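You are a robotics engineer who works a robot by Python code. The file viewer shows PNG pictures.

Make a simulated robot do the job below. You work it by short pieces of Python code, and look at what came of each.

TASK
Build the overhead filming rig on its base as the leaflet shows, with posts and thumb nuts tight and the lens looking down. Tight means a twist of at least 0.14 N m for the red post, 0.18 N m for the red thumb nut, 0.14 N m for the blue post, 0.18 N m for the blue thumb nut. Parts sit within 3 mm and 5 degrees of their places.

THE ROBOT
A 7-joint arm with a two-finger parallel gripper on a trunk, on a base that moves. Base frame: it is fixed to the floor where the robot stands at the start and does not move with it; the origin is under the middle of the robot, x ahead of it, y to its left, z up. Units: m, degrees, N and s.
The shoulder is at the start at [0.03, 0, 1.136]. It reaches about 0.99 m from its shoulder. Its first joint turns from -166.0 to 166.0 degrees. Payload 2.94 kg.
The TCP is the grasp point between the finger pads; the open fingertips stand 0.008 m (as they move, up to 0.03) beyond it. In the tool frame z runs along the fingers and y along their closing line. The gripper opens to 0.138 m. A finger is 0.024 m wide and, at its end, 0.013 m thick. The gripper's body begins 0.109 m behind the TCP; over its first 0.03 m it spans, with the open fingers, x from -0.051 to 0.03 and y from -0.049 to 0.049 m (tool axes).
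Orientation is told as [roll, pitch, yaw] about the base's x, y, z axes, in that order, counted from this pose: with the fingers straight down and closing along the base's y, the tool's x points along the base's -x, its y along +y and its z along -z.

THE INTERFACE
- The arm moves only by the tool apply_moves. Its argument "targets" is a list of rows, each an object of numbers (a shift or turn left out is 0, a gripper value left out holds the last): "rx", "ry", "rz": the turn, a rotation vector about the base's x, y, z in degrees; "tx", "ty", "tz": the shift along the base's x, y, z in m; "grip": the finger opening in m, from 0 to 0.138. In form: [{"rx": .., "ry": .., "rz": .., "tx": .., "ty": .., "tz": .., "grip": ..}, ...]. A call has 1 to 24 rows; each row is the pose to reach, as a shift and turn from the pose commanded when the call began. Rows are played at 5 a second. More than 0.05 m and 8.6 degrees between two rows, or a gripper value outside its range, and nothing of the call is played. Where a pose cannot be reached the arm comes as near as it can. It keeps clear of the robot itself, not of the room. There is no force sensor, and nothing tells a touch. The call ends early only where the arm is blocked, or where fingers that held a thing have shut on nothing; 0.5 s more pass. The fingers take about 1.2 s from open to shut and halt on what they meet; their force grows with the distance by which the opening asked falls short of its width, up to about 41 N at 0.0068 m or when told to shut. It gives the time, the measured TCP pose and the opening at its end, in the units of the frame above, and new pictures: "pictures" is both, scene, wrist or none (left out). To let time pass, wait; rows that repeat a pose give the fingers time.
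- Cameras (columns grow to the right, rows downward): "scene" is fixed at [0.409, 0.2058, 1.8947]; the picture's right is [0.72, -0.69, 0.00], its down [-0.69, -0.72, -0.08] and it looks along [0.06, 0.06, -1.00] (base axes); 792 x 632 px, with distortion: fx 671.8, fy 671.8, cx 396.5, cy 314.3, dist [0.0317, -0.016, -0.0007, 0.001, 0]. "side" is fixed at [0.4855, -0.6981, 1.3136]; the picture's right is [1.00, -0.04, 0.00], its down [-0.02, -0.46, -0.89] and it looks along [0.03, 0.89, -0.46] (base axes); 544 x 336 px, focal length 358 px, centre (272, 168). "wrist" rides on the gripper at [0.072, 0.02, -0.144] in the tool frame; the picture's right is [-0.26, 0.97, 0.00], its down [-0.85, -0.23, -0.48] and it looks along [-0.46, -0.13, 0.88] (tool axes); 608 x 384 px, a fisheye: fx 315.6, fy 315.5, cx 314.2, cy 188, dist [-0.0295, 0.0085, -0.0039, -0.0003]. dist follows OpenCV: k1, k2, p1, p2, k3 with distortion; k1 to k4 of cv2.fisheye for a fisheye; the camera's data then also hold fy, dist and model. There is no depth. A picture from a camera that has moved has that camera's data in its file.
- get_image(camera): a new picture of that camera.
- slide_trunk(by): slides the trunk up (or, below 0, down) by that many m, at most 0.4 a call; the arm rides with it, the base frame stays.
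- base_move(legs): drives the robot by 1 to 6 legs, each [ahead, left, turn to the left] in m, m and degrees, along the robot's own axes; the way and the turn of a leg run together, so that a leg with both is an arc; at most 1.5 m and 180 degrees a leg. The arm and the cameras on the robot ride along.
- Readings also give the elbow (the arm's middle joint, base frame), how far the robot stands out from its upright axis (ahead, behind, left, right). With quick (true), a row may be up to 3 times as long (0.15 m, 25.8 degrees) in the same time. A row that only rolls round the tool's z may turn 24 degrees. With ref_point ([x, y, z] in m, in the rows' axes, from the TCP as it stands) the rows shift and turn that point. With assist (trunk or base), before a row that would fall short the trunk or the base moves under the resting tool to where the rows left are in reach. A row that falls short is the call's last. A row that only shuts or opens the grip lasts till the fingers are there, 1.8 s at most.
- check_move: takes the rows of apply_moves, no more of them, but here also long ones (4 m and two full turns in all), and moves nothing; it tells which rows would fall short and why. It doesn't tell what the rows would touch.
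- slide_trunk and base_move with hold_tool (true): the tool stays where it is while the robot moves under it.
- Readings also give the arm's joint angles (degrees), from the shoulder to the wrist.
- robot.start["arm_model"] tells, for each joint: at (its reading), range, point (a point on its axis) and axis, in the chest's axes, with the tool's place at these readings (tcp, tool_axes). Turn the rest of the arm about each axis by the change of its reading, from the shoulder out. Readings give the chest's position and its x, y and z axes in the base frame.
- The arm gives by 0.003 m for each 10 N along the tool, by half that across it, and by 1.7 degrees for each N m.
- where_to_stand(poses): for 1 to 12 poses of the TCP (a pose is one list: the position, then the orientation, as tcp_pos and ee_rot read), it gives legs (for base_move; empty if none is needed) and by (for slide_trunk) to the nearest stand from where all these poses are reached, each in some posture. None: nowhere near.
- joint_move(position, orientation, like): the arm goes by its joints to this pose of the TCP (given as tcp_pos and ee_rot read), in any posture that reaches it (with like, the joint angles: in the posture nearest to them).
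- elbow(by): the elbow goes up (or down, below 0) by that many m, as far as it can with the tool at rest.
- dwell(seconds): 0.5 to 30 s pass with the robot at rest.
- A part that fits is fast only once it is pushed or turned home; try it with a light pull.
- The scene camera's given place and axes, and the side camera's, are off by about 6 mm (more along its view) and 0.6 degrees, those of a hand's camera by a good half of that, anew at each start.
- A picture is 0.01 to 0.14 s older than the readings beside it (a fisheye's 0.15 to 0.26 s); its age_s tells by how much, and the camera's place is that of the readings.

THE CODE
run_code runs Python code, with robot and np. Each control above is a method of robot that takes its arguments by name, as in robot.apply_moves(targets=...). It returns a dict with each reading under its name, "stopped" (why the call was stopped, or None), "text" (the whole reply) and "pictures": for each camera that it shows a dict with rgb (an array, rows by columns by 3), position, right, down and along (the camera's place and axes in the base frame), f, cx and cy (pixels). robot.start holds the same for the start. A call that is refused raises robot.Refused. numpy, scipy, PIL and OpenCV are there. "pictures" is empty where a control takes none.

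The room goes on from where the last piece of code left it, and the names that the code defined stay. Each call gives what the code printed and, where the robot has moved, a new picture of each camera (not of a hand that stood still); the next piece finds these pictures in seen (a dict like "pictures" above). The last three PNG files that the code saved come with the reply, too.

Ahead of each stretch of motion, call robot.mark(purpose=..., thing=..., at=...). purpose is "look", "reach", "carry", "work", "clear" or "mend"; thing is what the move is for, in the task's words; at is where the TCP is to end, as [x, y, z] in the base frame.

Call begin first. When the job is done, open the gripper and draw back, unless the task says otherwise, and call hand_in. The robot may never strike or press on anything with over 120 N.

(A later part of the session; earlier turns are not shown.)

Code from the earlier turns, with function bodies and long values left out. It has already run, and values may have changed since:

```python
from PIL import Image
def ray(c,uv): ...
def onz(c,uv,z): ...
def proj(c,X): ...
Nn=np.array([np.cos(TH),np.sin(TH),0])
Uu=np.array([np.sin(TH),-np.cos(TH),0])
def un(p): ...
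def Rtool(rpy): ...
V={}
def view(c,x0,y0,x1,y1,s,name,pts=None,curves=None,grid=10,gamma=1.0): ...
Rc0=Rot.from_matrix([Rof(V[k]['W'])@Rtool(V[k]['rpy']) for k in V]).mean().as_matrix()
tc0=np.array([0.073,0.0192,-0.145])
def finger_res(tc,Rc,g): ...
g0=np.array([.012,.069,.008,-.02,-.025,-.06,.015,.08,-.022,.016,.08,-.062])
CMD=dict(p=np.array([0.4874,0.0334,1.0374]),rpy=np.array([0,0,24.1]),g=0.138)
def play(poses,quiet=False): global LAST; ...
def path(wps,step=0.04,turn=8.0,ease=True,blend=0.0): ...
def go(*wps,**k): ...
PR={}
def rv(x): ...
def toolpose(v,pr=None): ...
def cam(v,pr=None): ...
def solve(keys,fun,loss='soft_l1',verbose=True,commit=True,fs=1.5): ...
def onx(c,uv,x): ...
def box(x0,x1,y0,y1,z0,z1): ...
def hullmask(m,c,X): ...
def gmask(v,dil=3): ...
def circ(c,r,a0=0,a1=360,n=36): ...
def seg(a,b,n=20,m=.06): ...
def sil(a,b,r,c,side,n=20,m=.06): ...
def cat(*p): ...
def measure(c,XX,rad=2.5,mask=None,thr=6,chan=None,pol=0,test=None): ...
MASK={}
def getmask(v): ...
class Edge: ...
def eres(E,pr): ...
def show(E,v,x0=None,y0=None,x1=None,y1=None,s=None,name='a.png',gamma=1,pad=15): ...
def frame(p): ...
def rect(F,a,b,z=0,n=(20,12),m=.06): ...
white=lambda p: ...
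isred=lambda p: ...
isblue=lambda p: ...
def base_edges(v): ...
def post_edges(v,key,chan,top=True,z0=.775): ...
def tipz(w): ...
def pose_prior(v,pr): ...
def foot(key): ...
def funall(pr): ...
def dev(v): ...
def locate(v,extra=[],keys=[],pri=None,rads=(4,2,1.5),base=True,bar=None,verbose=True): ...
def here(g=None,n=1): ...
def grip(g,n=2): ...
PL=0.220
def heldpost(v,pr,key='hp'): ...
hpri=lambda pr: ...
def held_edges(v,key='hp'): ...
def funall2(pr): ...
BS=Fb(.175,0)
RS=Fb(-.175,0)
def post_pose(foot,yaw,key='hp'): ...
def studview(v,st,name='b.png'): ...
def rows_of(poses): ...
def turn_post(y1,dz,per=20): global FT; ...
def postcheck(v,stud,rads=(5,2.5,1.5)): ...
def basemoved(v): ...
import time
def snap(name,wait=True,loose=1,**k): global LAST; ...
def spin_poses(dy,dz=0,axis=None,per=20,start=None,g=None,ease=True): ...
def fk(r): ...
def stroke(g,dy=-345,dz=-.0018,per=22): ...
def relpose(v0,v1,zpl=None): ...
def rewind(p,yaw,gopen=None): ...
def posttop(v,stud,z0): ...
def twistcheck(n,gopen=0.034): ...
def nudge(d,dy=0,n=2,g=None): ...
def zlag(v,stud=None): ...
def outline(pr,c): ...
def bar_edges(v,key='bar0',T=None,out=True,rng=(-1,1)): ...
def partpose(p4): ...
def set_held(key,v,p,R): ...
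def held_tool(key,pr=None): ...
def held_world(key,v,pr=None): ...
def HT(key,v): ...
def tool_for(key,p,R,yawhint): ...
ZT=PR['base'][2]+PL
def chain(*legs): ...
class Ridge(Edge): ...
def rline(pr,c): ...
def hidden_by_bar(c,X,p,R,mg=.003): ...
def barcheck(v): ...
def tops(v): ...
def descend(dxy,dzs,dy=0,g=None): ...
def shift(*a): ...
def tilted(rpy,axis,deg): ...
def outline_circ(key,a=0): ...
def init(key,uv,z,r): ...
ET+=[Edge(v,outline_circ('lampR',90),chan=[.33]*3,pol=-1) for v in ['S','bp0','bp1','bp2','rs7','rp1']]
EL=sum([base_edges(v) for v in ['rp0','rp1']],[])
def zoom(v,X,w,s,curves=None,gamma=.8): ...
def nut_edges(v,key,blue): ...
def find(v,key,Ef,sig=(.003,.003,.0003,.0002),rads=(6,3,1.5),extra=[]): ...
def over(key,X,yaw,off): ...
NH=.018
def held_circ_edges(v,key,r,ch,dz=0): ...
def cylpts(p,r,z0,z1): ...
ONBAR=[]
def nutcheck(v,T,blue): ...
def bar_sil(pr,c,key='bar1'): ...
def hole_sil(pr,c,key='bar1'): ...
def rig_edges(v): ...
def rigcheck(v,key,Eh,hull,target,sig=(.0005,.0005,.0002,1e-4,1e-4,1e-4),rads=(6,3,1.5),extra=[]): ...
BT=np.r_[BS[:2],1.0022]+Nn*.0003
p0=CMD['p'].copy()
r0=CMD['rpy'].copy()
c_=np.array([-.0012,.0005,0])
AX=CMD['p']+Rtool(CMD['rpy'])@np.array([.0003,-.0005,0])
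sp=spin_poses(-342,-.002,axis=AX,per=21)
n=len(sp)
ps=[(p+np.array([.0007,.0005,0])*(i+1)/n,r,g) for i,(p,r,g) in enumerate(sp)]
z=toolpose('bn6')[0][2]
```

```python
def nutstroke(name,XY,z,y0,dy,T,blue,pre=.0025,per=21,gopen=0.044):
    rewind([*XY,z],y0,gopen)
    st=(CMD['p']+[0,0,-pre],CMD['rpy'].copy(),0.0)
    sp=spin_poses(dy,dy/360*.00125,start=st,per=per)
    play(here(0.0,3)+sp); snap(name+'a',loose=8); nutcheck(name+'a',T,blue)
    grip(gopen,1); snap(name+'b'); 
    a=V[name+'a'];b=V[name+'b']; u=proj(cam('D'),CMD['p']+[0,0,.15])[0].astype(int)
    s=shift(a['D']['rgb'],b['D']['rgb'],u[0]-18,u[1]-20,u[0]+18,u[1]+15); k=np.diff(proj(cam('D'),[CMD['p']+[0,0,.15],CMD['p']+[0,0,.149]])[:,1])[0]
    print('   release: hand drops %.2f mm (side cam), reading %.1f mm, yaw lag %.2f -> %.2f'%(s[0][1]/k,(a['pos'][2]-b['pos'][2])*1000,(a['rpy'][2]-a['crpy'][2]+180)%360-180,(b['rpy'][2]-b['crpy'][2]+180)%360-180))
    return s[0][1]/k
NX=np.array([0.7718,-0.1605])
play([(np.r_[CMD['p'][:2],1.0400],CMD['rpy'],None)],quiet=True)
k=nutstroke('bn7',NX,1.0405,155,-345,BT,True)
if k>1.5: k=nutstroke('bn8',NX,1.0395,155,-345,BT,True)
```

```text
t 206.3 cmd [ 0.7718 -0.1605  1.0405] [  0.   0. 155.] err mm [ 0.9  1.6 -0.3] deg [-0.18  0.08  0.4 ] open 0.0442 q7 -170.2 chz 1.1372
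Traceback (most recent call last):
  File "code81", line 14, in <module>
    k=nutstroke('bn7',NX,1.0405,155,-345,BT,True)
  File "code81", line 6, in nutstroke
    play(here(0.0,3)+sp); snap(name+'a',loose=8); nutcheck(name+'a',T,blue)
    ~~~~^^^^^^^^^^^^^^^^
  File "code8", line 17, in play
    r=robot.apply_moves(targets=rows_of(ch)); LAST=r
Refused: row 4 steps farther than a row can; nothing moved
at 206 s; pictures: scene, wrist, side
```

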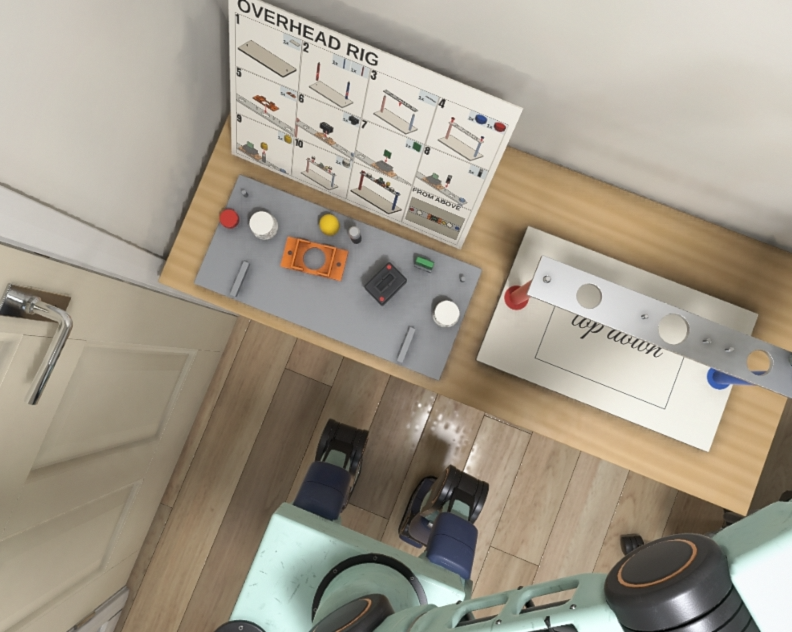

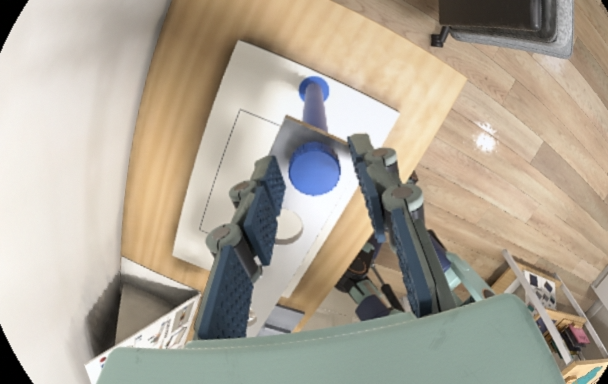

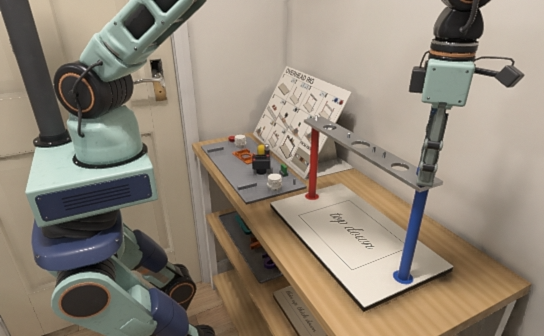

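```python
def nutstroke(name,XY,z,y0,dy,T,blue,pre=.0025,per=21,gopen=0.044):
    if abs(CMD['rpy'][2]-y0)>1: rewind([*XY,z],y0,gopen)
    st=(CMD['p']+[0,0,-pre],CMD['rpy'].copy(),0.0)
    sp=spin_poses(dy,dy/360*.00125,start=st,per=per)
    play(here(0.0,3)+[st]+sp); snap(name+'a',loose=8); nutcheck(name+'a',T,blue)
    grip(gopen,1); snap(name+'b'); 
    a=V[name+'a'];b=V[name+'b']; u=proj(cam('D'),CMD['p']+[0,0,.15])[0].astype(int)
    s=shift(a['D']['rgb'],b['D']['rgb'],u[0]-18,u[1]-15,u[0]+18,u[1]+15); k=np.diff(proj(cam('D'),[CMD['p']+[0,0,.15],CMD['p']+[0,0,.149]])[:,1])[0]
    print('   release: hand drops %.2f mm (side cam), reading %.1f mm, yaw lag %.2f -> %.2f'%(s[0][1]/k,(a['pos'][2]-b['pos'][2])*1000,(a['rpy'][2]-a['crpy'][2]+180)%360-180,(b['rpy'][2]-b['crpy'][2]+180)%360-180))
    return s[0][1]/k
k=nutstroke('bn7',NX,1.0405,155,-345,BT,True)
if k>1.5: k=nutstroke('bn8',NX,1.0395,155,-345,BT,True)
```

```text
t 211.6 cmd [ 0.7718 -0.1605  1.0368] [   0.    0. -190.] err mm [0.3 1.2 2.7] deg [-0.   0.   0.2] open 0.0296 q7 151.8 chz 1.1374
bn7a err mm [0.3 1.2 2.7] deg [-0.   0.   0.2] z 1.0395 open 0.0296
bn7a dev [2.44 0.14 1.95] [0.23 0.44 0.35] inhand [-1.5 -0.5 17.5] [0. 0. 0.] [47, 13, 27, 42, 12, 1, 101, 21, 18, 16] rms 0.66
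   part - target xyz [-0.23  0.03  1.08] un [-0.12 -0.2 ]
t 212.6 cmd [ 0.7718 -0.1605  1.0368] [   0.    0. -190.] err mm [-0.4  0.4  0.8] deg [-0.   0.   0.2] open 0.0437 q7 151.7 chz 1.1373
bn7b err mm [-0.2  0.5  1. ] deg [-0.   0.   0.2] z 1.0378 open 0.0437
   release: hand drops 2.12 mm (side cam), reading 1.7 mm, yaw lag 0.20 -> 0.20
t 216.8 cmd [ 0.7718 -0.1605  1.0395] [  0.   0. 155.] err mm [-0.9  2.2  0.6] deg [ 0.1  -0.27  0.3 ] open 0.0437 q7 -170.8 chz 1.1375
t 222.0 cmd [ 0.7718 -0.1605  1.0358] [   0.    0. -190.] err mm [-0.8  2.4  2.9] deg [-0.   0.   0.6] open 0.0289 q7 151.4 chz 1.1363
bn8a err mm [-0.5  2.3  2.9] deg [-0.   0.   0.1] z 1.0387 open 0.0289
bn8a dev [2.35 0.26 2.48] [0.28 0.46 0.22] inhand [-0.9 -0.7 17.7] [0. 0. 0.] [47, 13, 27, 42, 13, 1, 99, 21, 18, 15] rms 0.67
   part - target xyz [0.3  0.23 0.37] un [-0.09  0.37]
t 223.0 cmd [ 0.7718 -0.1605  1.0358] [   0.    0. -190.] err mm [-0.3  1.1 -0.2] deg [0.02 0.1  0.1 ] open 0.0438 q7 151.7 chz 1.1362
bn8b err mm [-0.3  1.   0.1] deg [-0.   0.   0.1] z 1.0359 open 0.0438
   release: hand drops 3.15 mm (side cam), reading 2.8 mm, yaw lag 0.10 -> 0.10
at 224 s; pictures: scene, wrist, side
```

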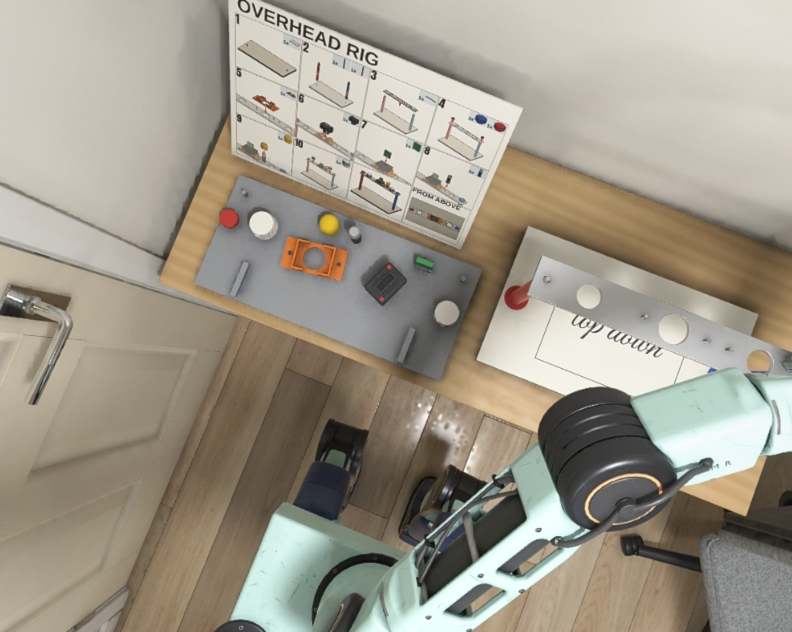

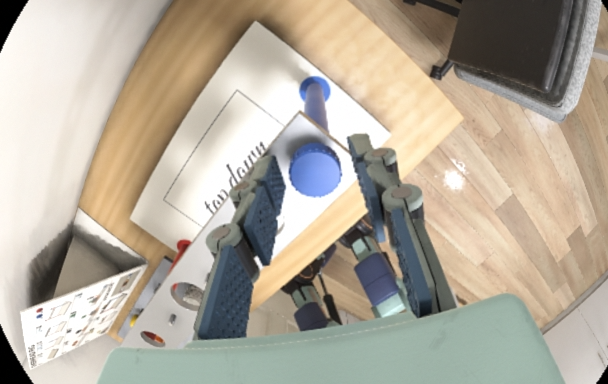

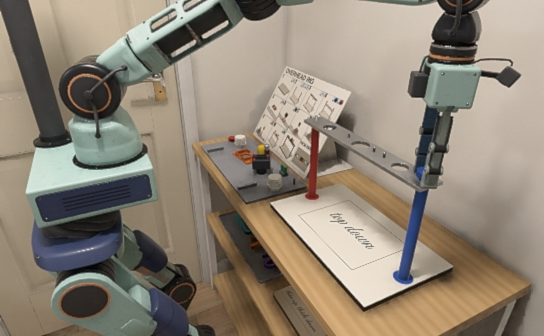

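```python
PR['hn'][2]+=.001
k=nutstroke('bn9',NX,1.0395,155,-345,BT,True,per=19); basemoved('bn9b')
```

```text
t 227.2 cmd [ 0.7718 -0.1605  1.0395] [  0.   0. 155.] err mm [ 0.5  2.1 -0.4] deg [-0.18  0.08  0.1 ] open 0.0438 q7 -170.7 chz 1.1377
t 232.8 cmd [ 0.7718 -0.1605  1.0358] [   0.    0. -190.] err mm [-0.2  1.2  3.1] deg [ 0.05 -0.31  0.3 ] open 0.0302 q7 151.7 chz 1.1367
bn9a err mm [-0.2  1.2  3.1] deg [ 0.05 -0.31  0.3 ] z 1.0389 open 0.0302
bn9a dev [2.34 0.3  2.01] [0.19 0.18 0.22] inhand [-1.  -0.7 18.9] [0. 0. 0.] [47, 12, 27, 42, 12, 1, 101, 21, 18, 13] rms 0.67
   part - target xyz [ 0.27  0.3  -1.26] un [-0.15  0.37]
t 234.0 cmd [ 0.7718 -0.1605  1.0358] [   0.    0. -190.] err mm [-0.6  1.2  1.4] deg [ 0.05 -0.31  0.2 ] open 0.0436 q7 151.6 chz 1.1367
bn9b err mm [-0.5  1.2  1.6] deg [ 0.05 -0.31  0.3 ] z 1.0374 open 0.0436
   release: hand drops 2.73 mm (side cam), reading 1.5 mm, yaw lag 0.30 -> 0.30
base moved mm [-0.1  -0.11] deg -0.08
at 234 s; pictures: scene, wrist, side
```

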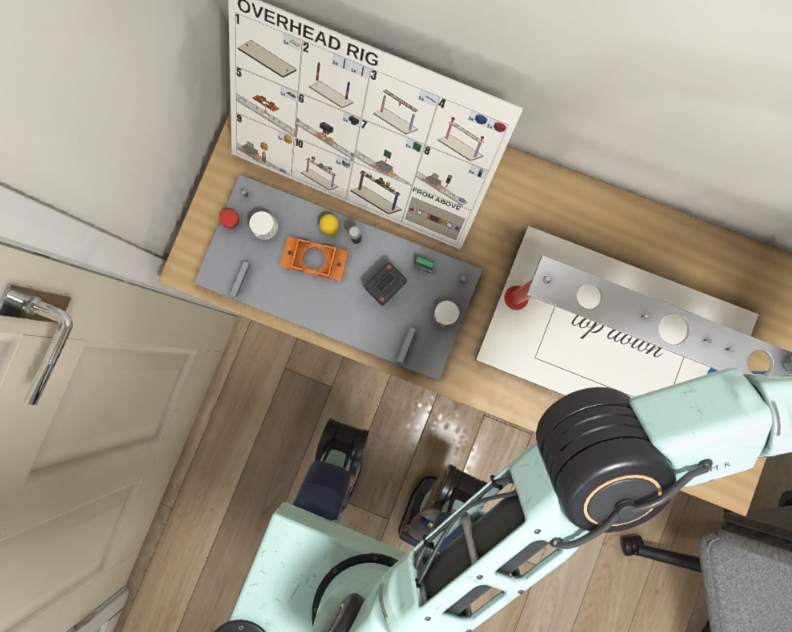

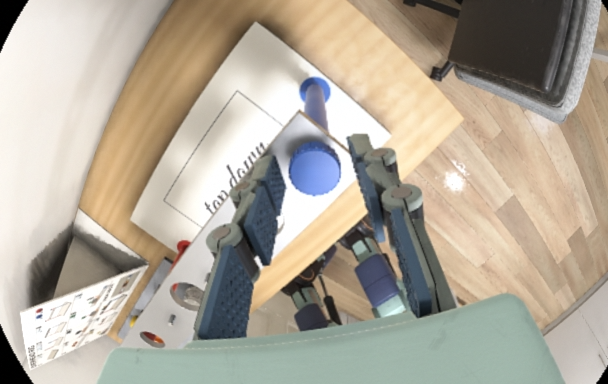

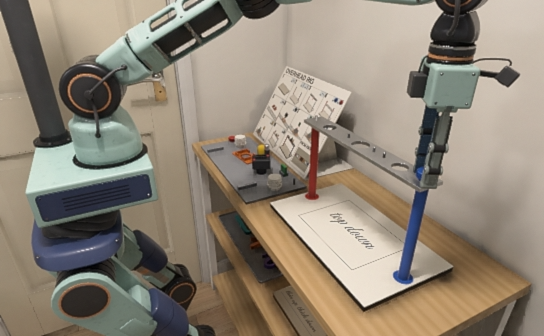

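```python
rewind([*NX,1.0390],155)
st=(CMD['p']+[0,0,-.0025],CMD['rpy'].copy(),0.0)
play(here(0.0,3)); snap('bn10',loose=3); PR['hn'][2]+=.0007; nutcheck('bn10',BT,True)
play([st]+spin_poses(-105,-.0002,start=st,per=11)); snap('bn11',loose=12); nutcheck('bn11',BT,True); basemoved('bn11')
```

```text
t 238.1 cmd [ 0.7718 -0.1605  1.039 ] [  0.   0. 155.] err mm [0.2 0.1 0.7] deg [-0.18  0.08  0.2 ] open 0.0436 q7 -170.7 chz 1.1385
t 239.2 cmd [ 0.7718 -0.1605  1.039 ] [  0.   0. 155.] err mm [0.1 0.  0.5] deg [ 0.01 -0.22  0.2 ] open 0.0291 q7 -170.9 chz 1.1385
bn10 err mm [0.1 0.  0.5] deg [ 0.01 -0.22  0.2 ] z 1.0395 open 0.0291
bn10 dev [1.8  1.27 0.79] [0.12 0.08 0.27] inhand [-0.8 -0.7 19.5] [0. 0. 0.] [56, 0, 27, 33, 17, 0, 21, 6, 18, 12] rms 0.71
   part - target xyz [0.22 1.33 0.08] un [-1.12  0.75]
t 242.6 cmd [ 0.7718 -0.1605  1.0363] [ 0.  0. 50.] err mm [1.2 2.1 2.8] deg [-0.05 -0.22  1.4 ] open 0.0291 q7 -74.6 chz 1.1369
bn11 err mm [1.1 2.1 2.8] deg [-0.05 -0.22  1.1 ] z 1.0391 open 0.0291
bn11 dev [0.84 1.79 1.34] [-0.19 -0.46  1.49] inhand [-0.7 -0.5 19.3] [0. 0. 0.] [41, 29, 27, 55, 6, 8, 128, 52, 18, 15] rms 0.68
   part - target xyz [ 0.73  0.97 -1.88] un [-0.58  1.07]
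base moved mm [-0.   -0.11] deg -0.08
at 243 s; pictures: scene, wrist, side
```

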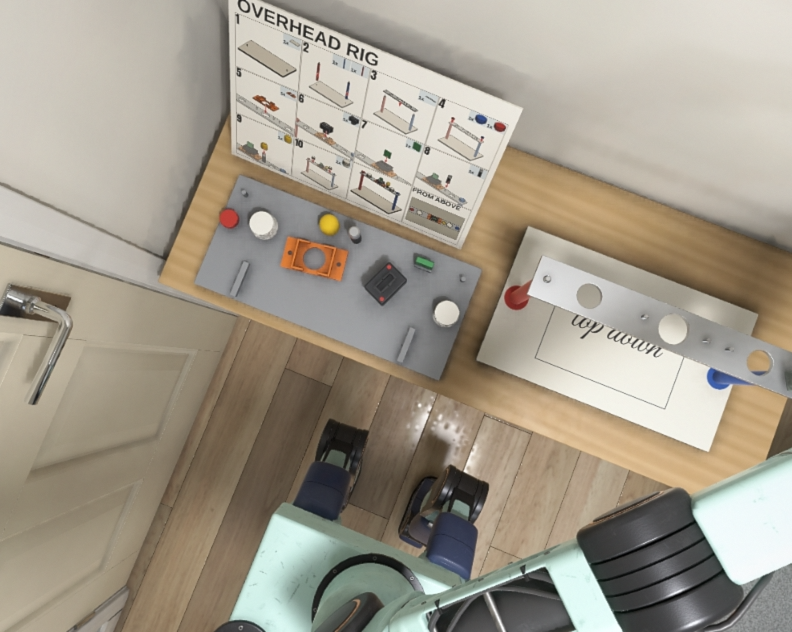

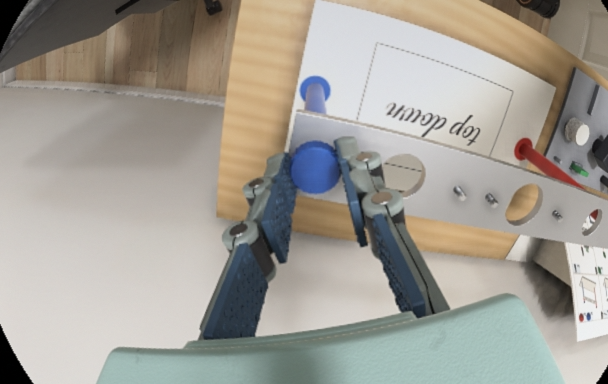

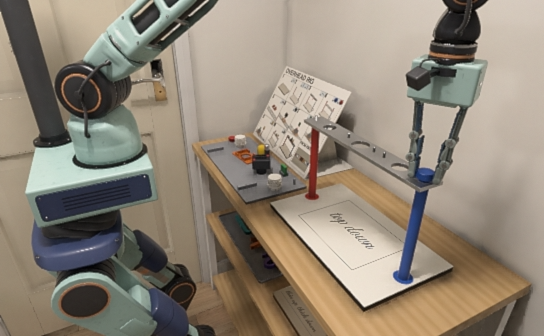

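```python
robot.mark(purpose='clear',thing='blue thumb nut',at=[float(NX[0]),float(NX[1]),1.075])
grip(0.044,1); snap('bn12'); nutcheck('bn12',BT,True)
def vline(a,b):
    ca,cb=cam('S'),cam('D'); ra=ray(ca,a)[:2]; rb=ray(cb,b)[:2]
    t=np.linalg.solve(np.c_[ra,-rb],(cb['position']-ca['position'])[:2]); return un(np.r_[ca['position'][:2]+t[0]*ra,0])
print('casing',vline((0,183),(187,10)),vline((100,230),(193,100)))
print('table left end',un(onz(cam('S'),(161,281),.76)))
view(V['bn12']['D'],150,0,330,170,5,'a.png')
```

```text
t 243.6 cmd [ 0.7718 -0.1605  1.0363] [ 0.  0. 50.] err mm [-1.3  1.5  0.2] deg [-0.13 -0.15  0.3 ] open 0.0438 q7 -73.7 chz 1.1369
bn12 err mm [-1.2  1.4  0.3] deg [-0.13 -0.15  0.2 ] z 1.0366 open 0.0438
bn12 dev [-0.81  1.62 -0.65] [-0.17 -0.4   0.3 ] inhand [-2.  -1.4 17.5] [0. 0. 0.] [41, 28, 27, 51, 7, 9, 116, 44, 18, 16] rms 0.62
   part - target xyz [ 0.5   1.29 -2.  ] un [-0.97  0.99]
casing [-0.4631  0.4834  0.    ] [-0.5168  0.4836  0.    ]
table left end [-0.4445  0.4445  0.76  ]
at 244 s; pictures: scene, wrist, side, a.png
```

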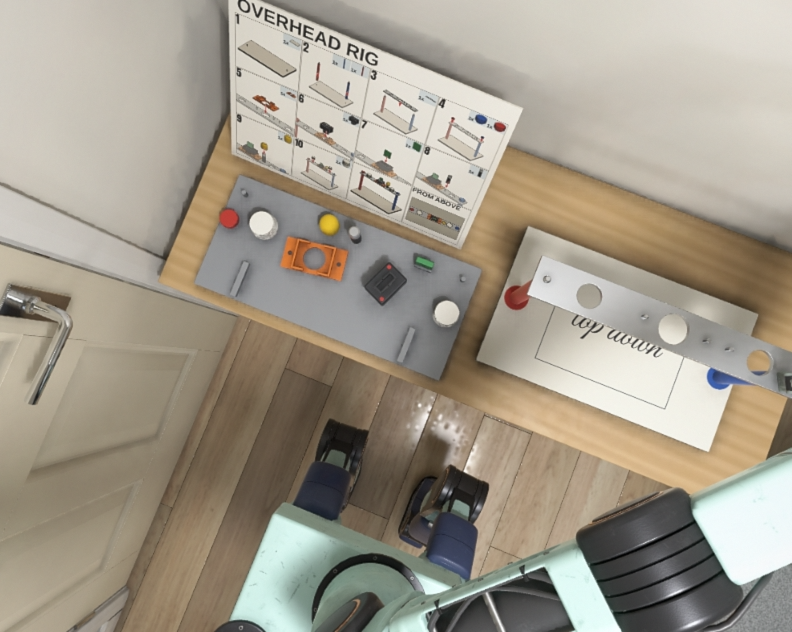

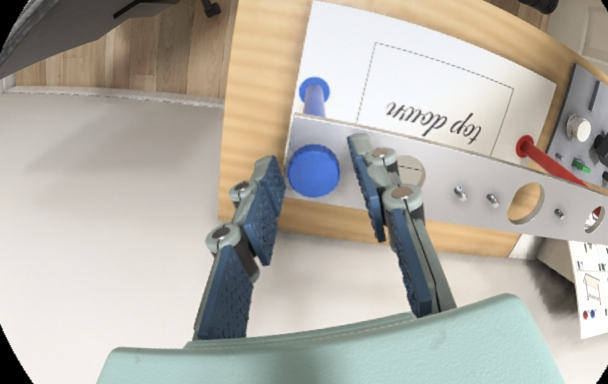

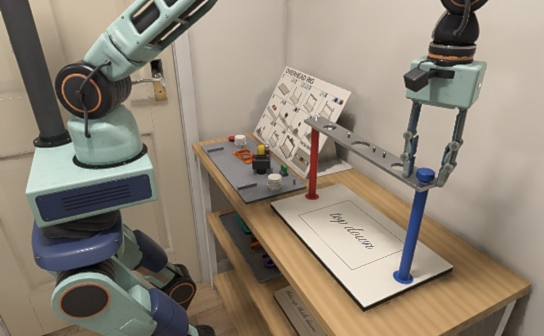

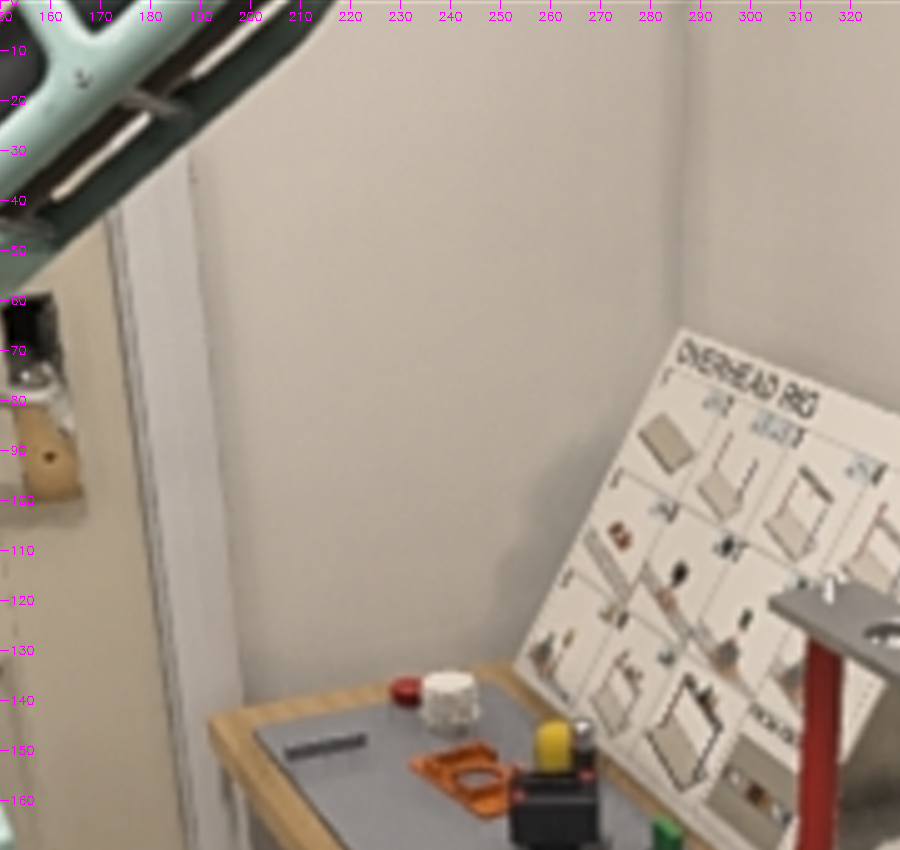

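```python
def gn(blocks,keys,iters=6,show_=()):
    ix={};n=0
    for k in keys: ix[k]=n; n+=len(PR[k])
    for it in range(iters):
        A=np.eye(n)*1e-4;b=np.zeros(n);cs=[]
        for f,ks,rob in blocks:
            r=f(PR)
            if len(r)==0: continue
            cols=[];J=[]
            for k in ks:
                if k not in ix: continue
                for j in range(len(PR[k])):
                    pr=dict(PR); x=PR[k].astype(float).copy(); x[j]+=1e-6; pr[k]=x; J.append((f(pr)-r)*1e3); cols.append(ix[k]+j)
            if not cols: continue
            J=np.array(J).T; w=1/(1+(r/1.5)**2) if rob else np.ones(len(r)); cs.append(r)
            A[np.ix_(cols,cols)]+=J.T@(J*w[:,None]); b[cols]-=J.T@(w*r)
        dx=np.linalg.solve(A,b)
        for k in keys: PR[k]=PR[k]+dx[ix[k]:ix[k]+len(PR[k])]*1e-3
    sd=np.sqrt(np.diag(np.linalg.inv(A)))
    for k in show_: print(k,(PR[k]*1000).round(2),'+-',sd[ix[k]:ix[k]+len(PR[k])].round(2))
    print('rms',np.sqrt(np.mean(np.concatenate(cs)**2)),'last step',abs(dx).max())
PRsave={k:v.copy() for k,v in PR.items()}
PR['bp_top']=np.r_[BS[:2],ZT,.0108];PR['rp_top']=np.r_[RS[:2],ZT,.0108]
def ptop(v,key,sgn,top=True):
    E=[Edge(v,lambda pr,c:cat(*[sil(frame(pr['base'])(sgn*pr['based'][2],0)*.7+.3*pr[key][:3],pr[key][:3],pr[key][3],c,s,n=14) for s in (-1,1)]),sig=1.)]
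    return E+(post_edges(v,key,None)[1:] if top else [])
EV={}
for v in ['start','stand','bp0','bp1','bp2']: EV[v]=base_edges(v)+[Ridge(v,rline)]+bar_edges(v,'bar0',out=False)
for v in ['bs5','bs6','bs15a','bs16a','bs17a','bs19']: EV[v]=base_edges(v)+[Ridge(v,rline)]
for v in ['bs18b','bs21b']: EV[v]=base_edges(v)+[Ridge(v,rline)]+ptop(v,'bp_top',1)
for v in ['rs0','rs4b','rs7','rs9','rs6','bs9','bs13']: EV[v]=base_edges(v)+[Ridge(v,rline)]+bar_edges(v,'bar0',out=False)[1:]
EV['rs11b']=base_edges('rs11b')+[Ridge('rs11b',rline)]+ptop('rs11b','rp_top',-1)+bar_edges('rs11b','bar0',out=False)
EV['br0']=[Edge('br0',lambda pr,c:bar_sil(pr,c,'bar0'),sig=.9),Edge('br0',lambda pr,c:hole_sil(pr,c,'bar0'),sig=.7)]
rigv=['br15','bn2','bn4','bn7b','bn8b','bn9b','bn10','bn12']
for v in rigv:
    if 'v_'+v not in PR: PR['v_'+v]=np.zeros(6)
    m=gmask(v)
    if v!='br15': hullmask(m,cam(v),cylpts(toolpose(v)[0],.017,-.014,-.037))
    MASK[v]=m
    EV[v]=base_edges(v)+[Ridge(v,rline)]+ptop(v,'bp_top',1,False)+ptop(v,'rp_top',-1,False)+[Edge(v,bar_sil,sig=.9),Edge(v,hole_sil,sig=.7)]
EV['S']=base_edges('S')+[Ridge('S',rline,sig=.4)]+bar_edges('S','bar0'); EV['D']=base_edges('D')+[Ridge('D',rline)]+bar_edges('D','bar0',out=False)[1:]
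EV['S:br1']=ptop('S:br1','rp_top',-1)+ptop('S:br1','bp_top',1,False); EV['D:br1']=ptop('D:br1','rp_top',-1,False)+ptop('D:br1','bp_top',1)
EV['S:bn12']=[Edge('S:bn12',bar_sil,sig=.9),Edge('S:bn12',hole_sil,sig=.7)]; EV['D:bn1']=[Edge('D:bn1',bar_sil,sig=1.2)]
G=['he','S','D','base','based','bar0','bar1','bard','rd','bp_top','rp_top','off','fg']
blocks=[]
for v,E in EV.items():
    wr=v[0] not in 'SD'
    blocks.append((lambda pr,E=E:eres(E,pr),(['he','v_'+v] if wr else [v[0]])+['base','based','bar0','bar1','bard','rd','bp_top','rp_top'],True))
    if wr: blocks.append((lambda pr,v=v,k=(4 if v in ('start','stand','bp0','bp1','bp2') else 1.7):pose_prior(v,pr)/k,['v_'+v,'off'],False))
blocks.append((lambda pr:np.r_[pr['he']/np.r_[[.003]*3,[.006]*3],pr['S']/np.r_[[.01]*3,[.01]*3],pr['D']/np.r_[[.007]*3,[.01]*3],(pr['based'][2]-.175)/.0001,(pr['bard'][2]-.175)/.0001,pr['off']/.003,
   finger_res(tc0+pr['he'][:3],rv(pr['he'][3:])@Rc0,pr['fg'])/1.2,(pr['fg'][:3]-g0[:3])/[.001,.0007,.001],
   (pr['bp_top'][:3]-frame(pr['bar1'])(.175,0,-.0072))/[.0004,.0004,.0007],(pr['rp_top'][:3]-frame(pr['bar1'])(-.175,0,-.0072))/[.0004,.0004,.0007]],G,False))
t=time.time()
for rad in (3,1.5):
    for v,E in EV.items():
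        for e in E: e.meas(rad if v[0] not in 'SD' else 1.5)
        if v in rigv:
            for e in E[:-2]: e.ok&=~hidden_by_bar(cam(v),e.f(PR,cam(v))[0],*partpose(PR['bar1']),mg=.003)
    gn(blocks,G+['v_'+v for v in EV if v[0] not in 'SD'],4,G if rad<2 else ())
print(time.time()-t)
for v in EV:
    if v[0] not in 'SD' and v!='start': print(v,V[v]['crpy'][2].round(),*[x.round(2) for x in dev(v)])
Fb=frame(PR['base']); print('tops',un(PR['bp_top'][:3]-Fb(.175,0))*1000,un(PR['rp_top'][:3]-Fb(-.175,0))*1000,'bar',un(PR['bar1'][:3]-PR['base'][:3])*1000)
```

```text
rms 0.5148614710404872 last step 0.14610466295888255
he [ 2.97  0.59 -2.74  3.15 -0.88  0.97] +- [0.25 0.22 1.14 0.81 0.88 1.  ]
S [  1.24   0.89 -14.35   0.98   7.53  -0.9 ] +- [0.99 0.93 1.27 0.78 0.91 0.88]
D [ 2.31  0.59  2.1  -5.47  5.14 -0.66] +- [1.32 0.75 1.55 1.05 1.27 1.34]
base [699.96  -0.13 777.06 427.57] +- [0.24 0.22 1.16 0.87]
based [199.48 119.54 174.97  19.98] +- [0.1  0.08 0.08 0.02]
bar0 [381.57 363.06 789.2  428.07] +- [0.44 0.38 1.18 1.01]
bar1 [ 700.18   -0.92 1005.25  424.59] +- [0.24 0.23 1.15 0.93]
bard [191.51  27.71 175.03   4.33 115.92  16.39  19.73] +- [0.16 0.04 0.09 0.07 0.1  0.05 0.06]
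rd [111.57  81.09  -0.02   0.05] +- [0.06 0.05 0.04 0.04]
bp_top [ 772.26 -159.69  997.16   10.57] +- [0.31 0.27 1.19 0.05]
rp_top [627.48 158.71 997.52  10.59] +- [0.35 0.32 1.26 0.07]
off [-0.14  0.83  0.71  0.99 -1.47  1.64] +- [0.33 0.32 0.32 1.01 1.07 1.15]
fg [ 11.63  70.24   8.17 -25.07 -32.06 -65.43  12.74  82.91 -28.    12.19  84.45 -67.76] +- [0.17 0.26 0.94 1.18 1.17 1.16 1.77 2.2  3.45 1.67 2.07 2.35]
rms 0.33660789977330247 last step 0.012486662925268538
9.07290005683899
stand 24.0 [1.44 1.82 0.05] [-0.09  0.08  0.21]
bp0 75.0 [-0.96  1.94  1.38] [ 0.1  -0.01  0.01]
bp1 114.0 [0.59 0.03 0.39] [-0.07 -0.07  0.06]
bp2 114.0 [ 0.79 -1.16  1.17] [-0.1   0.12  0.16]
bs5 40.0 [0.73 1.89 3.8 ] [ 0.23 -0.04  0.17]
bs6 -70.0 [1.14 0.98 3.25] [ 0.32 -0.09  0.21]
bs15a 35.0 [0.51 1.12 1.51] [ 0.05 -0.21  0.22]
bs16a -75.0 [1.08 0.67 0.55] [0.04 0.11 0.11]
bs17a -100.0 [1.06 0.   0.43] [ 0.32 -0.03  0.17]
bs19 -150.0 [0.96 0.5  0.86] [-0.18 -0.28  0.29]
bs18b -188.0 [0.87 0.12 0.66] [0.34 0.02 0.07]
bs21b -175.0 [0.13 0.91 0.51] [ 0.2  -0.18 -0.08]
rs0 186.0 [-0.48  1.63  1.5 ] [0.27 0.04 0.07]
rs4b -158.0 [-0.24  1.02  0.86] [ 0.18 -0.04  0.28]
rs7 38.0 [-0.73  2.01  3.07] [0.02 0.06 0.19]
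rs9 85.0 [-0.85  1.09  1.14] [-0.03 -0.15  0.22]
rs6 188.0 [0.29 1.63 0.08] [ 0.04 -0.13  0.09]
bs9 155.0 [-0.05  0.27  0.49] [-0.15 -0.18  0.06]
bs13 -190.0 [ 0.4  -0.19  0.83] [ 0.03 -0.16 -0.06]
rs11b -65.0 [-0.16  1.04  0.51] [ 0.07 -0.15  0.07]
br0 -66.0 [-0.74  0.96  0.9 ] [ 0.14 -0.06  0.13]
br15 -66.0 [-0.19 -0.28  0.16] [-0.04 -0.09  0.12]
bn2 155.0 [-0.7   1.65  0.78] [-0.12 -0.06  0.11]
bn4 155.0 [0.38 1.58 0.82] [-0.08 -0.15  0.11]
bn7b -190.0 [-0.06  0.68  1.05] [ 0.02 -0.01  0.22]
bn8b -190.0 [0.12 1.04 0.55] [0.04 0.03 0.11]
bn9b -190.0 [-0.25  1.05  0.81] [-0.04 -0.27  0.08]
bn10 155.0 [0.04 0.94 0.99] [ 0.12 -0.22  0.25]
bn12 50.0 [-1.16  1.78 -0.04] [-0.   -0.23  0.2 ]
tops [  0.1735  -0.3772 220.1008] [  0.4032  -0.0933 220.4593] bar [  0.8043  -0.131  228.1885]
at 244 s; pictures: none, as the robot has not moved
```

```python
Fb=frame(PR['base']); BS=Fb(.175,0); RS=Fb(-.175,0); ZB=PR['bar1'][2]; ZT=PR['base'][2]+PL
BT=np.r_[PR['bp_top'][:2],ZB]; RT=np.r_[PR['rp_top'][:2],ZB]; F1=frame(PR['bar1'])
for v in ['br1','rs8','bp3']: locate(v,base=v!='br1',bar='bar0',verbose=False)
for k in ['bnut','rnut','lampL','lampR']: PR[k][2]+=.002
PR['tray']=PR['tray']+.0022
for rad in (3,1.2):
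    for e in ET+EL: e.meas(rad)
    solve(['bnut','rnut','lampL','lampR','v_rp0','v_rp1'],lambda pr:np.r_[eres(ET+EL,pr),pose_prior('rp0',pr),pose_prior('rp1',pr),(pr['bnut'][2:]-pr['rnut'][2:])/.0002,(pr['lampL'][2:]-pr['lampR'][2:])/.0005],verbose=rad<2)
ONBAR.append(cylpts(BT,.016,0,.019))
N0=PR['rnut'][:3].copy(); OFF=np.array([-.0002,.001,.0007])
robot.mark(purpose='reach',thing='red thumb nut',at=[float(N0[0]),float(N0[1]),0.804])
p0=CMD['p'].copy(); h=N0-OFF; h[2]=0.845
ps=path([([p0[0],p0[1],1.085],52,None),(np.r_[(N0+Uu*.33)[:2],1.07],85,None),(np.r_[h[:2],0.91],100,None),(h,100,None)],blend=.03,step=.045)
print(len(ps),robot.check_move(targets=rows_of(ps[-24:]))['text'])
play(ps); snap('rn0')
E,d=find('rn0','rnut',lambda v,k:nut_edges(v,k,False)); show(E,'rn0',220,40,420,230,4.5);
```

```text
bnut [528.6 376.7 786.4  14.8] +- [0.1 0.1 0.2 0.1]
rnut [376.3 582.1 786.4  14.9] +- [0.2 0.2 0.3 0.1]
lampL [409.8 532.  809.5  19.2] +- [0.1 0.2 0.3 0.1]
lampR [524.7 219.8 809.4  19.4] +- [0.1 0.1 0.3 0.1]
v_rp0 [-0.8  0.4  0.5  1.1 -1.1 -0.3] +- [0.4 0.3 0.4 1.  1.4 0.6]
v_rp1 [ 0.9 -0.4  0.7  2.3 -0.9 -0.1] +- [0.3 0.2 0.4 1.  1.3 0.6]
rms 0.4939154630405778
23 every row is in reach
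t 249.3 cmd [0.3765 0.5811 0.845 ] [  0.   0. 100.] err mm [-0.3 -0.9  0.9] deg [-0.08 -0.12  0.2 ] open 0.0438 q7 -27.6 chz 1.1373
rn0 err mm [-0.2 -1.   1.1] deg [-0.08 -0.12  0.2 ] z 0.8461 open 0.0438
v_rn0 [-0.1  0.8 -0.2  1.7  0.2 -1.3] +- [0.4 0.6 0.4 1.8 1.7 1.7]
tmp [377.2 582.7 786.4  14.9] +- [0.4 0.7 0.3 0.1]
rms 0.8341019233701836
dev [-0.27 -0.23  0.87] [ 0.02 -0.1   0.13] n [24, 13]
rel tool [  1.    1.8 -59.5]
at 250 s; pictures: scene, wrist, side, a.png
```

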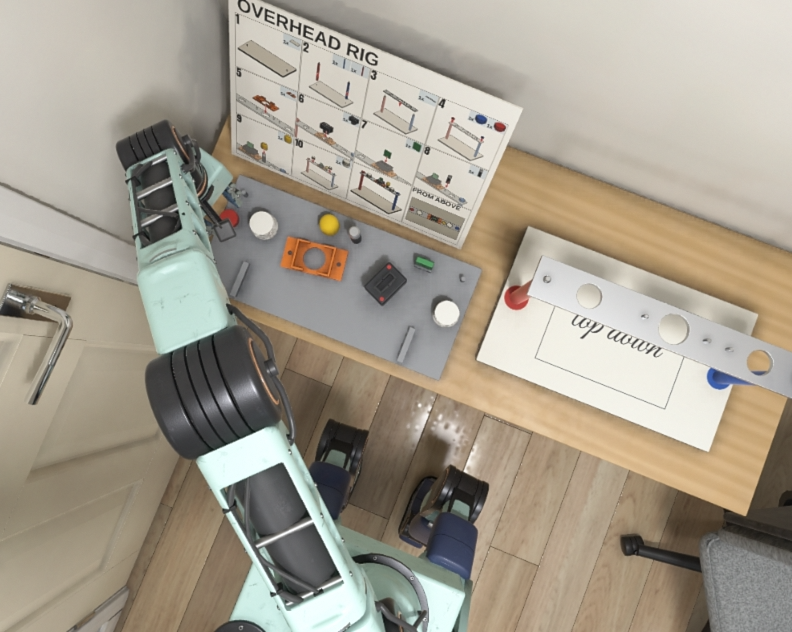

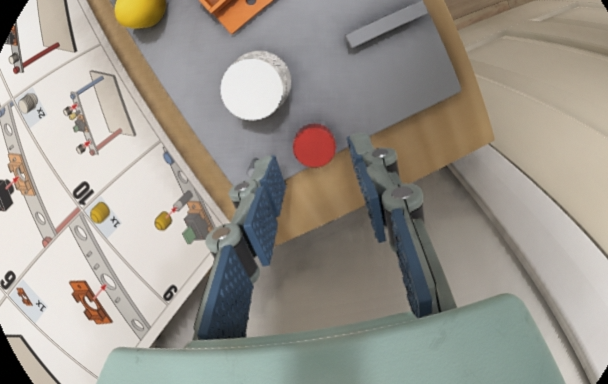

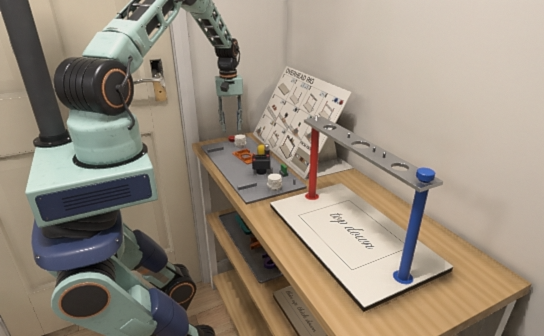

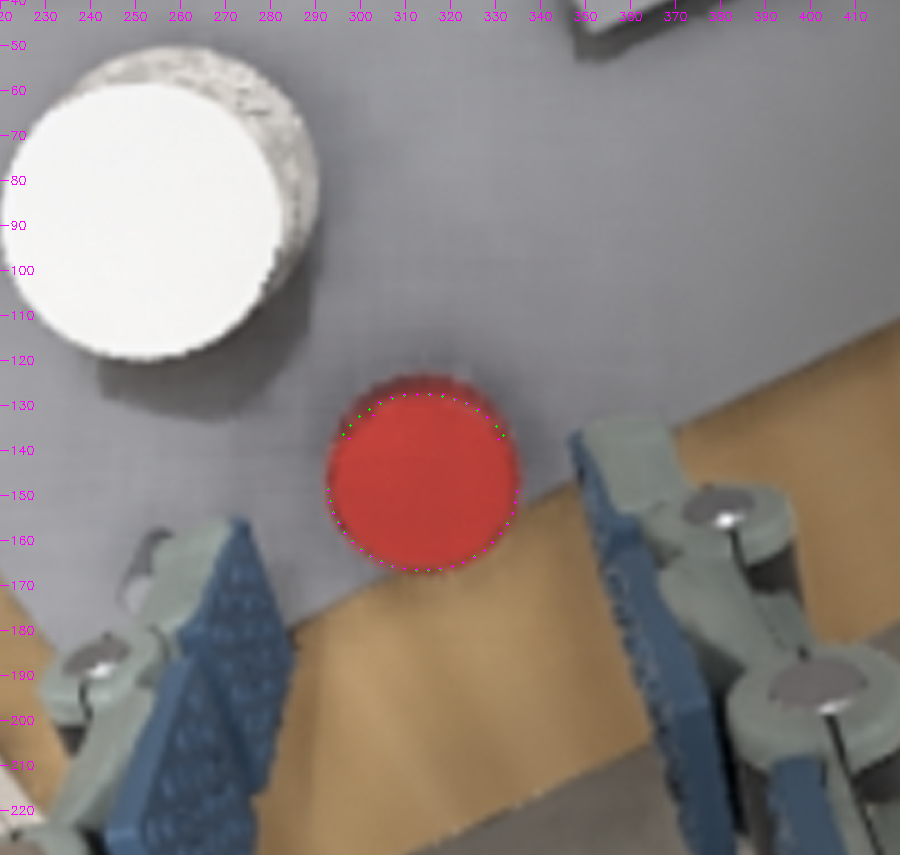

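```python
go((np.r_[CMD['p'][:2]+[.0008,.0013],0.8030],100,0.041),step=.02)
grip(0.0,3); snap('rn1')
E,d=find('rn1','rnut',lambda v,k:nut_edges(v,k,False))
assert 0.026<LAST['opening']<0.032
set_held('hn','rn1',PR['tmp'][:3],np.eye(3))
robot.mark(purpose='carry',thing='red thumb nut',at=[float(RT[0]),float(RT[1]),1.042])
hv=over('hn',RT+[0,0,NH+.015],183,np.array([-.0002,.0013,.0008])); p0=CMD['p'].copy(); print(hv)
m=p0+Uu*.33+Nn*.03; m[2]=1.085
ps=chain(([(p0+[0,0,.02],100,None)],dict(step=.012,ease=False)),([(p0+[0,0,.10],100,None),(m,160,None),(hv+[0,0,.03],180,None),(hv,183,None)],dict(step=.042,blend=.035)))
print(len(ps),robot.check_move(targets=rows_of(ps[-24:]))['text'])
play(ps); snap('rn2')
E,d=nutcheck('rn2',RT,False); show(E,'rn2',200,40,480,300,3.6)
Image.fromarray(zoom('D:rn2',RT+[0,0,.015],18,14,[np.array([RT+[0,0,z] for z in np.arange(0,.04,.005)])])).save('b.png')
```

```text
t 251.0 cmd [0.3773 0.5824 0.803 ] [  0.   0. 100.] err mm [0.4 0.7 0.8] deg [-0.08 -0.12  0.2 ] open 0.041 q7 -27.5 chz 1.1373
t 252.1 cmd [0.3773 0.5824 0.803 ] [  0.   0. 100.] err mm [0.4 0.8 0.8] deg [-0.08 -0.12  0.2 ] open 0.0287 q7 -27.5 chz 1.1373
rn1 err mm [0.4 0.8 0.8] deg [-0.08 -0.12  0.2 ] z 0.8038 open 0.0287
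v_rn1 [-0.4 -0.1 -0.1  1.6  0.1 -1.3] +- [0.4 0.4 0.4 1.8 1.7 1.7]
tmp [377.4 583.2 786.4  14.9] +- [0.4 0.5 0.3 0.1]
rms 0.7097495380387068
dev [0.02 0.74 0.66] [ 0.01 -0.11  0.13] n [24, 12]
rel tool [  0.1   0.1 -17.3]
held hn [-0.1 -0.1 17.3]
[0.6278 0.1573 1.0547]
19 every row is in reach
t 256.9 cmd [0.6278 0.1573 1.0547] [  0.   0. 183.] err mm [1.5 1.8 0.4] deg [-0.01  0.2   0.1 ] open 0.0287 q7 -161.3 chz 1.1365
rn2 err mm [1.4 2.  0.4] deg [ 0.09  0.2  -0.  ] z 1.0551 open 0.0287
rn2 dev [0.57 1.64 0.92] [0.05 0.08 0.08] inhand [-0.4 -0.6 17.2] [0. 0. 0.] [11, 21, 0, 20, 0, 0, 91, 18, 18, 8] rms 0.72
   part - target xyz [ 0.43  0.87 15.13] un [-0.61  0.75]
at 257 s; pictures: scene, wrist, side, a.png, b.png
```

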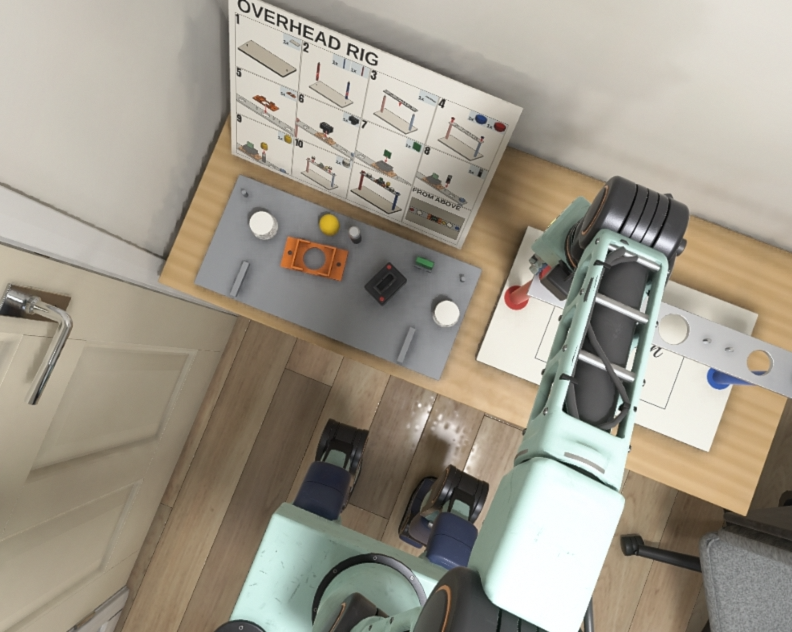

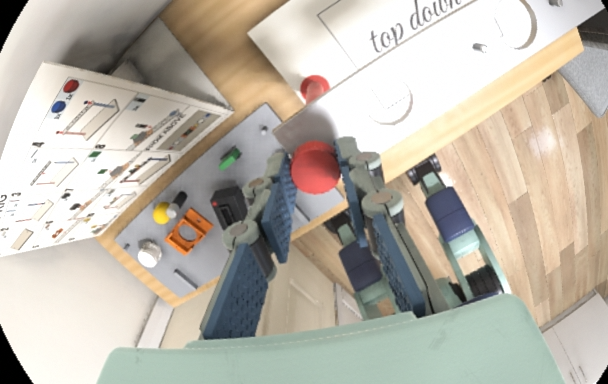

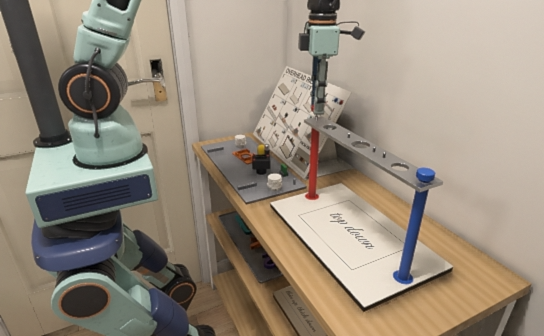

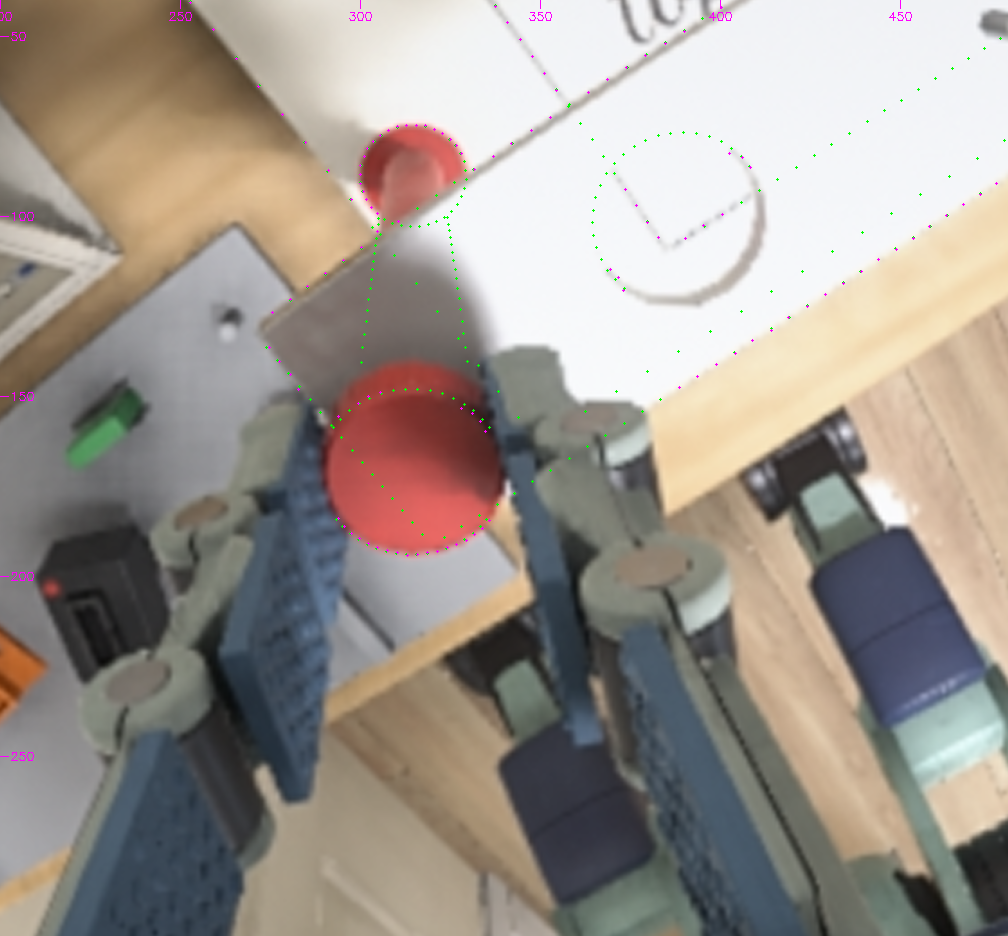

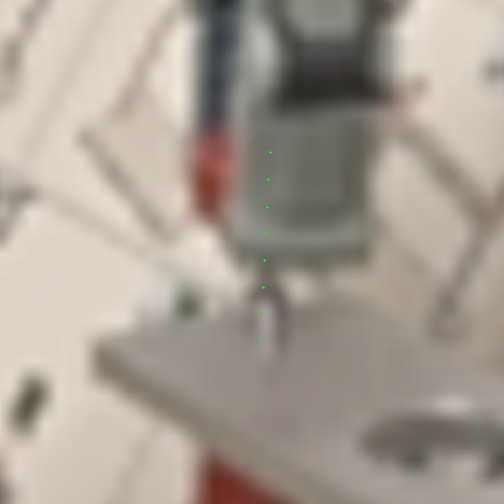

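```python
descend(-d[:2],(-.002,-.0045,-.007)); snap('rn3',loose=4); E,d=nutcheck('rn3',RT,False)
if d[2]<.0092:
    descend(-d[:2]*.5,(-.002,-.004,-.006)); snap('rn4',loose=6); E,d=nutcheck('rn4',RT,False)
```

```text
t 258.2 cmd [0.6273 0.1564 1.0477] [  0.   0. 183.] err mm [0.8 1.7 1.4] deg [ 0.09  0.2  -0.  ] open 0.0287 q7 -161.4 chz 1.1366
rn3 err mm [0.8 1.7 1.2] deg [ 0.08  0.3  -0.  ] z 1.0489 open 0.0287
rn3 dev [0.56 0.53 2.19] [0.15 0.22 0.04] inhand [-0.2 -0.7 17.2] [0. 0. 0.] [11, 21, 0, 20, 0, 0, 85, 17, 18, 13] rms 0.91
   part - target xyz [ 0.13 -1.02  9.47] un [ 0.98 -0.3 ]
at 259 s; pictures: scene, wrist, side
```

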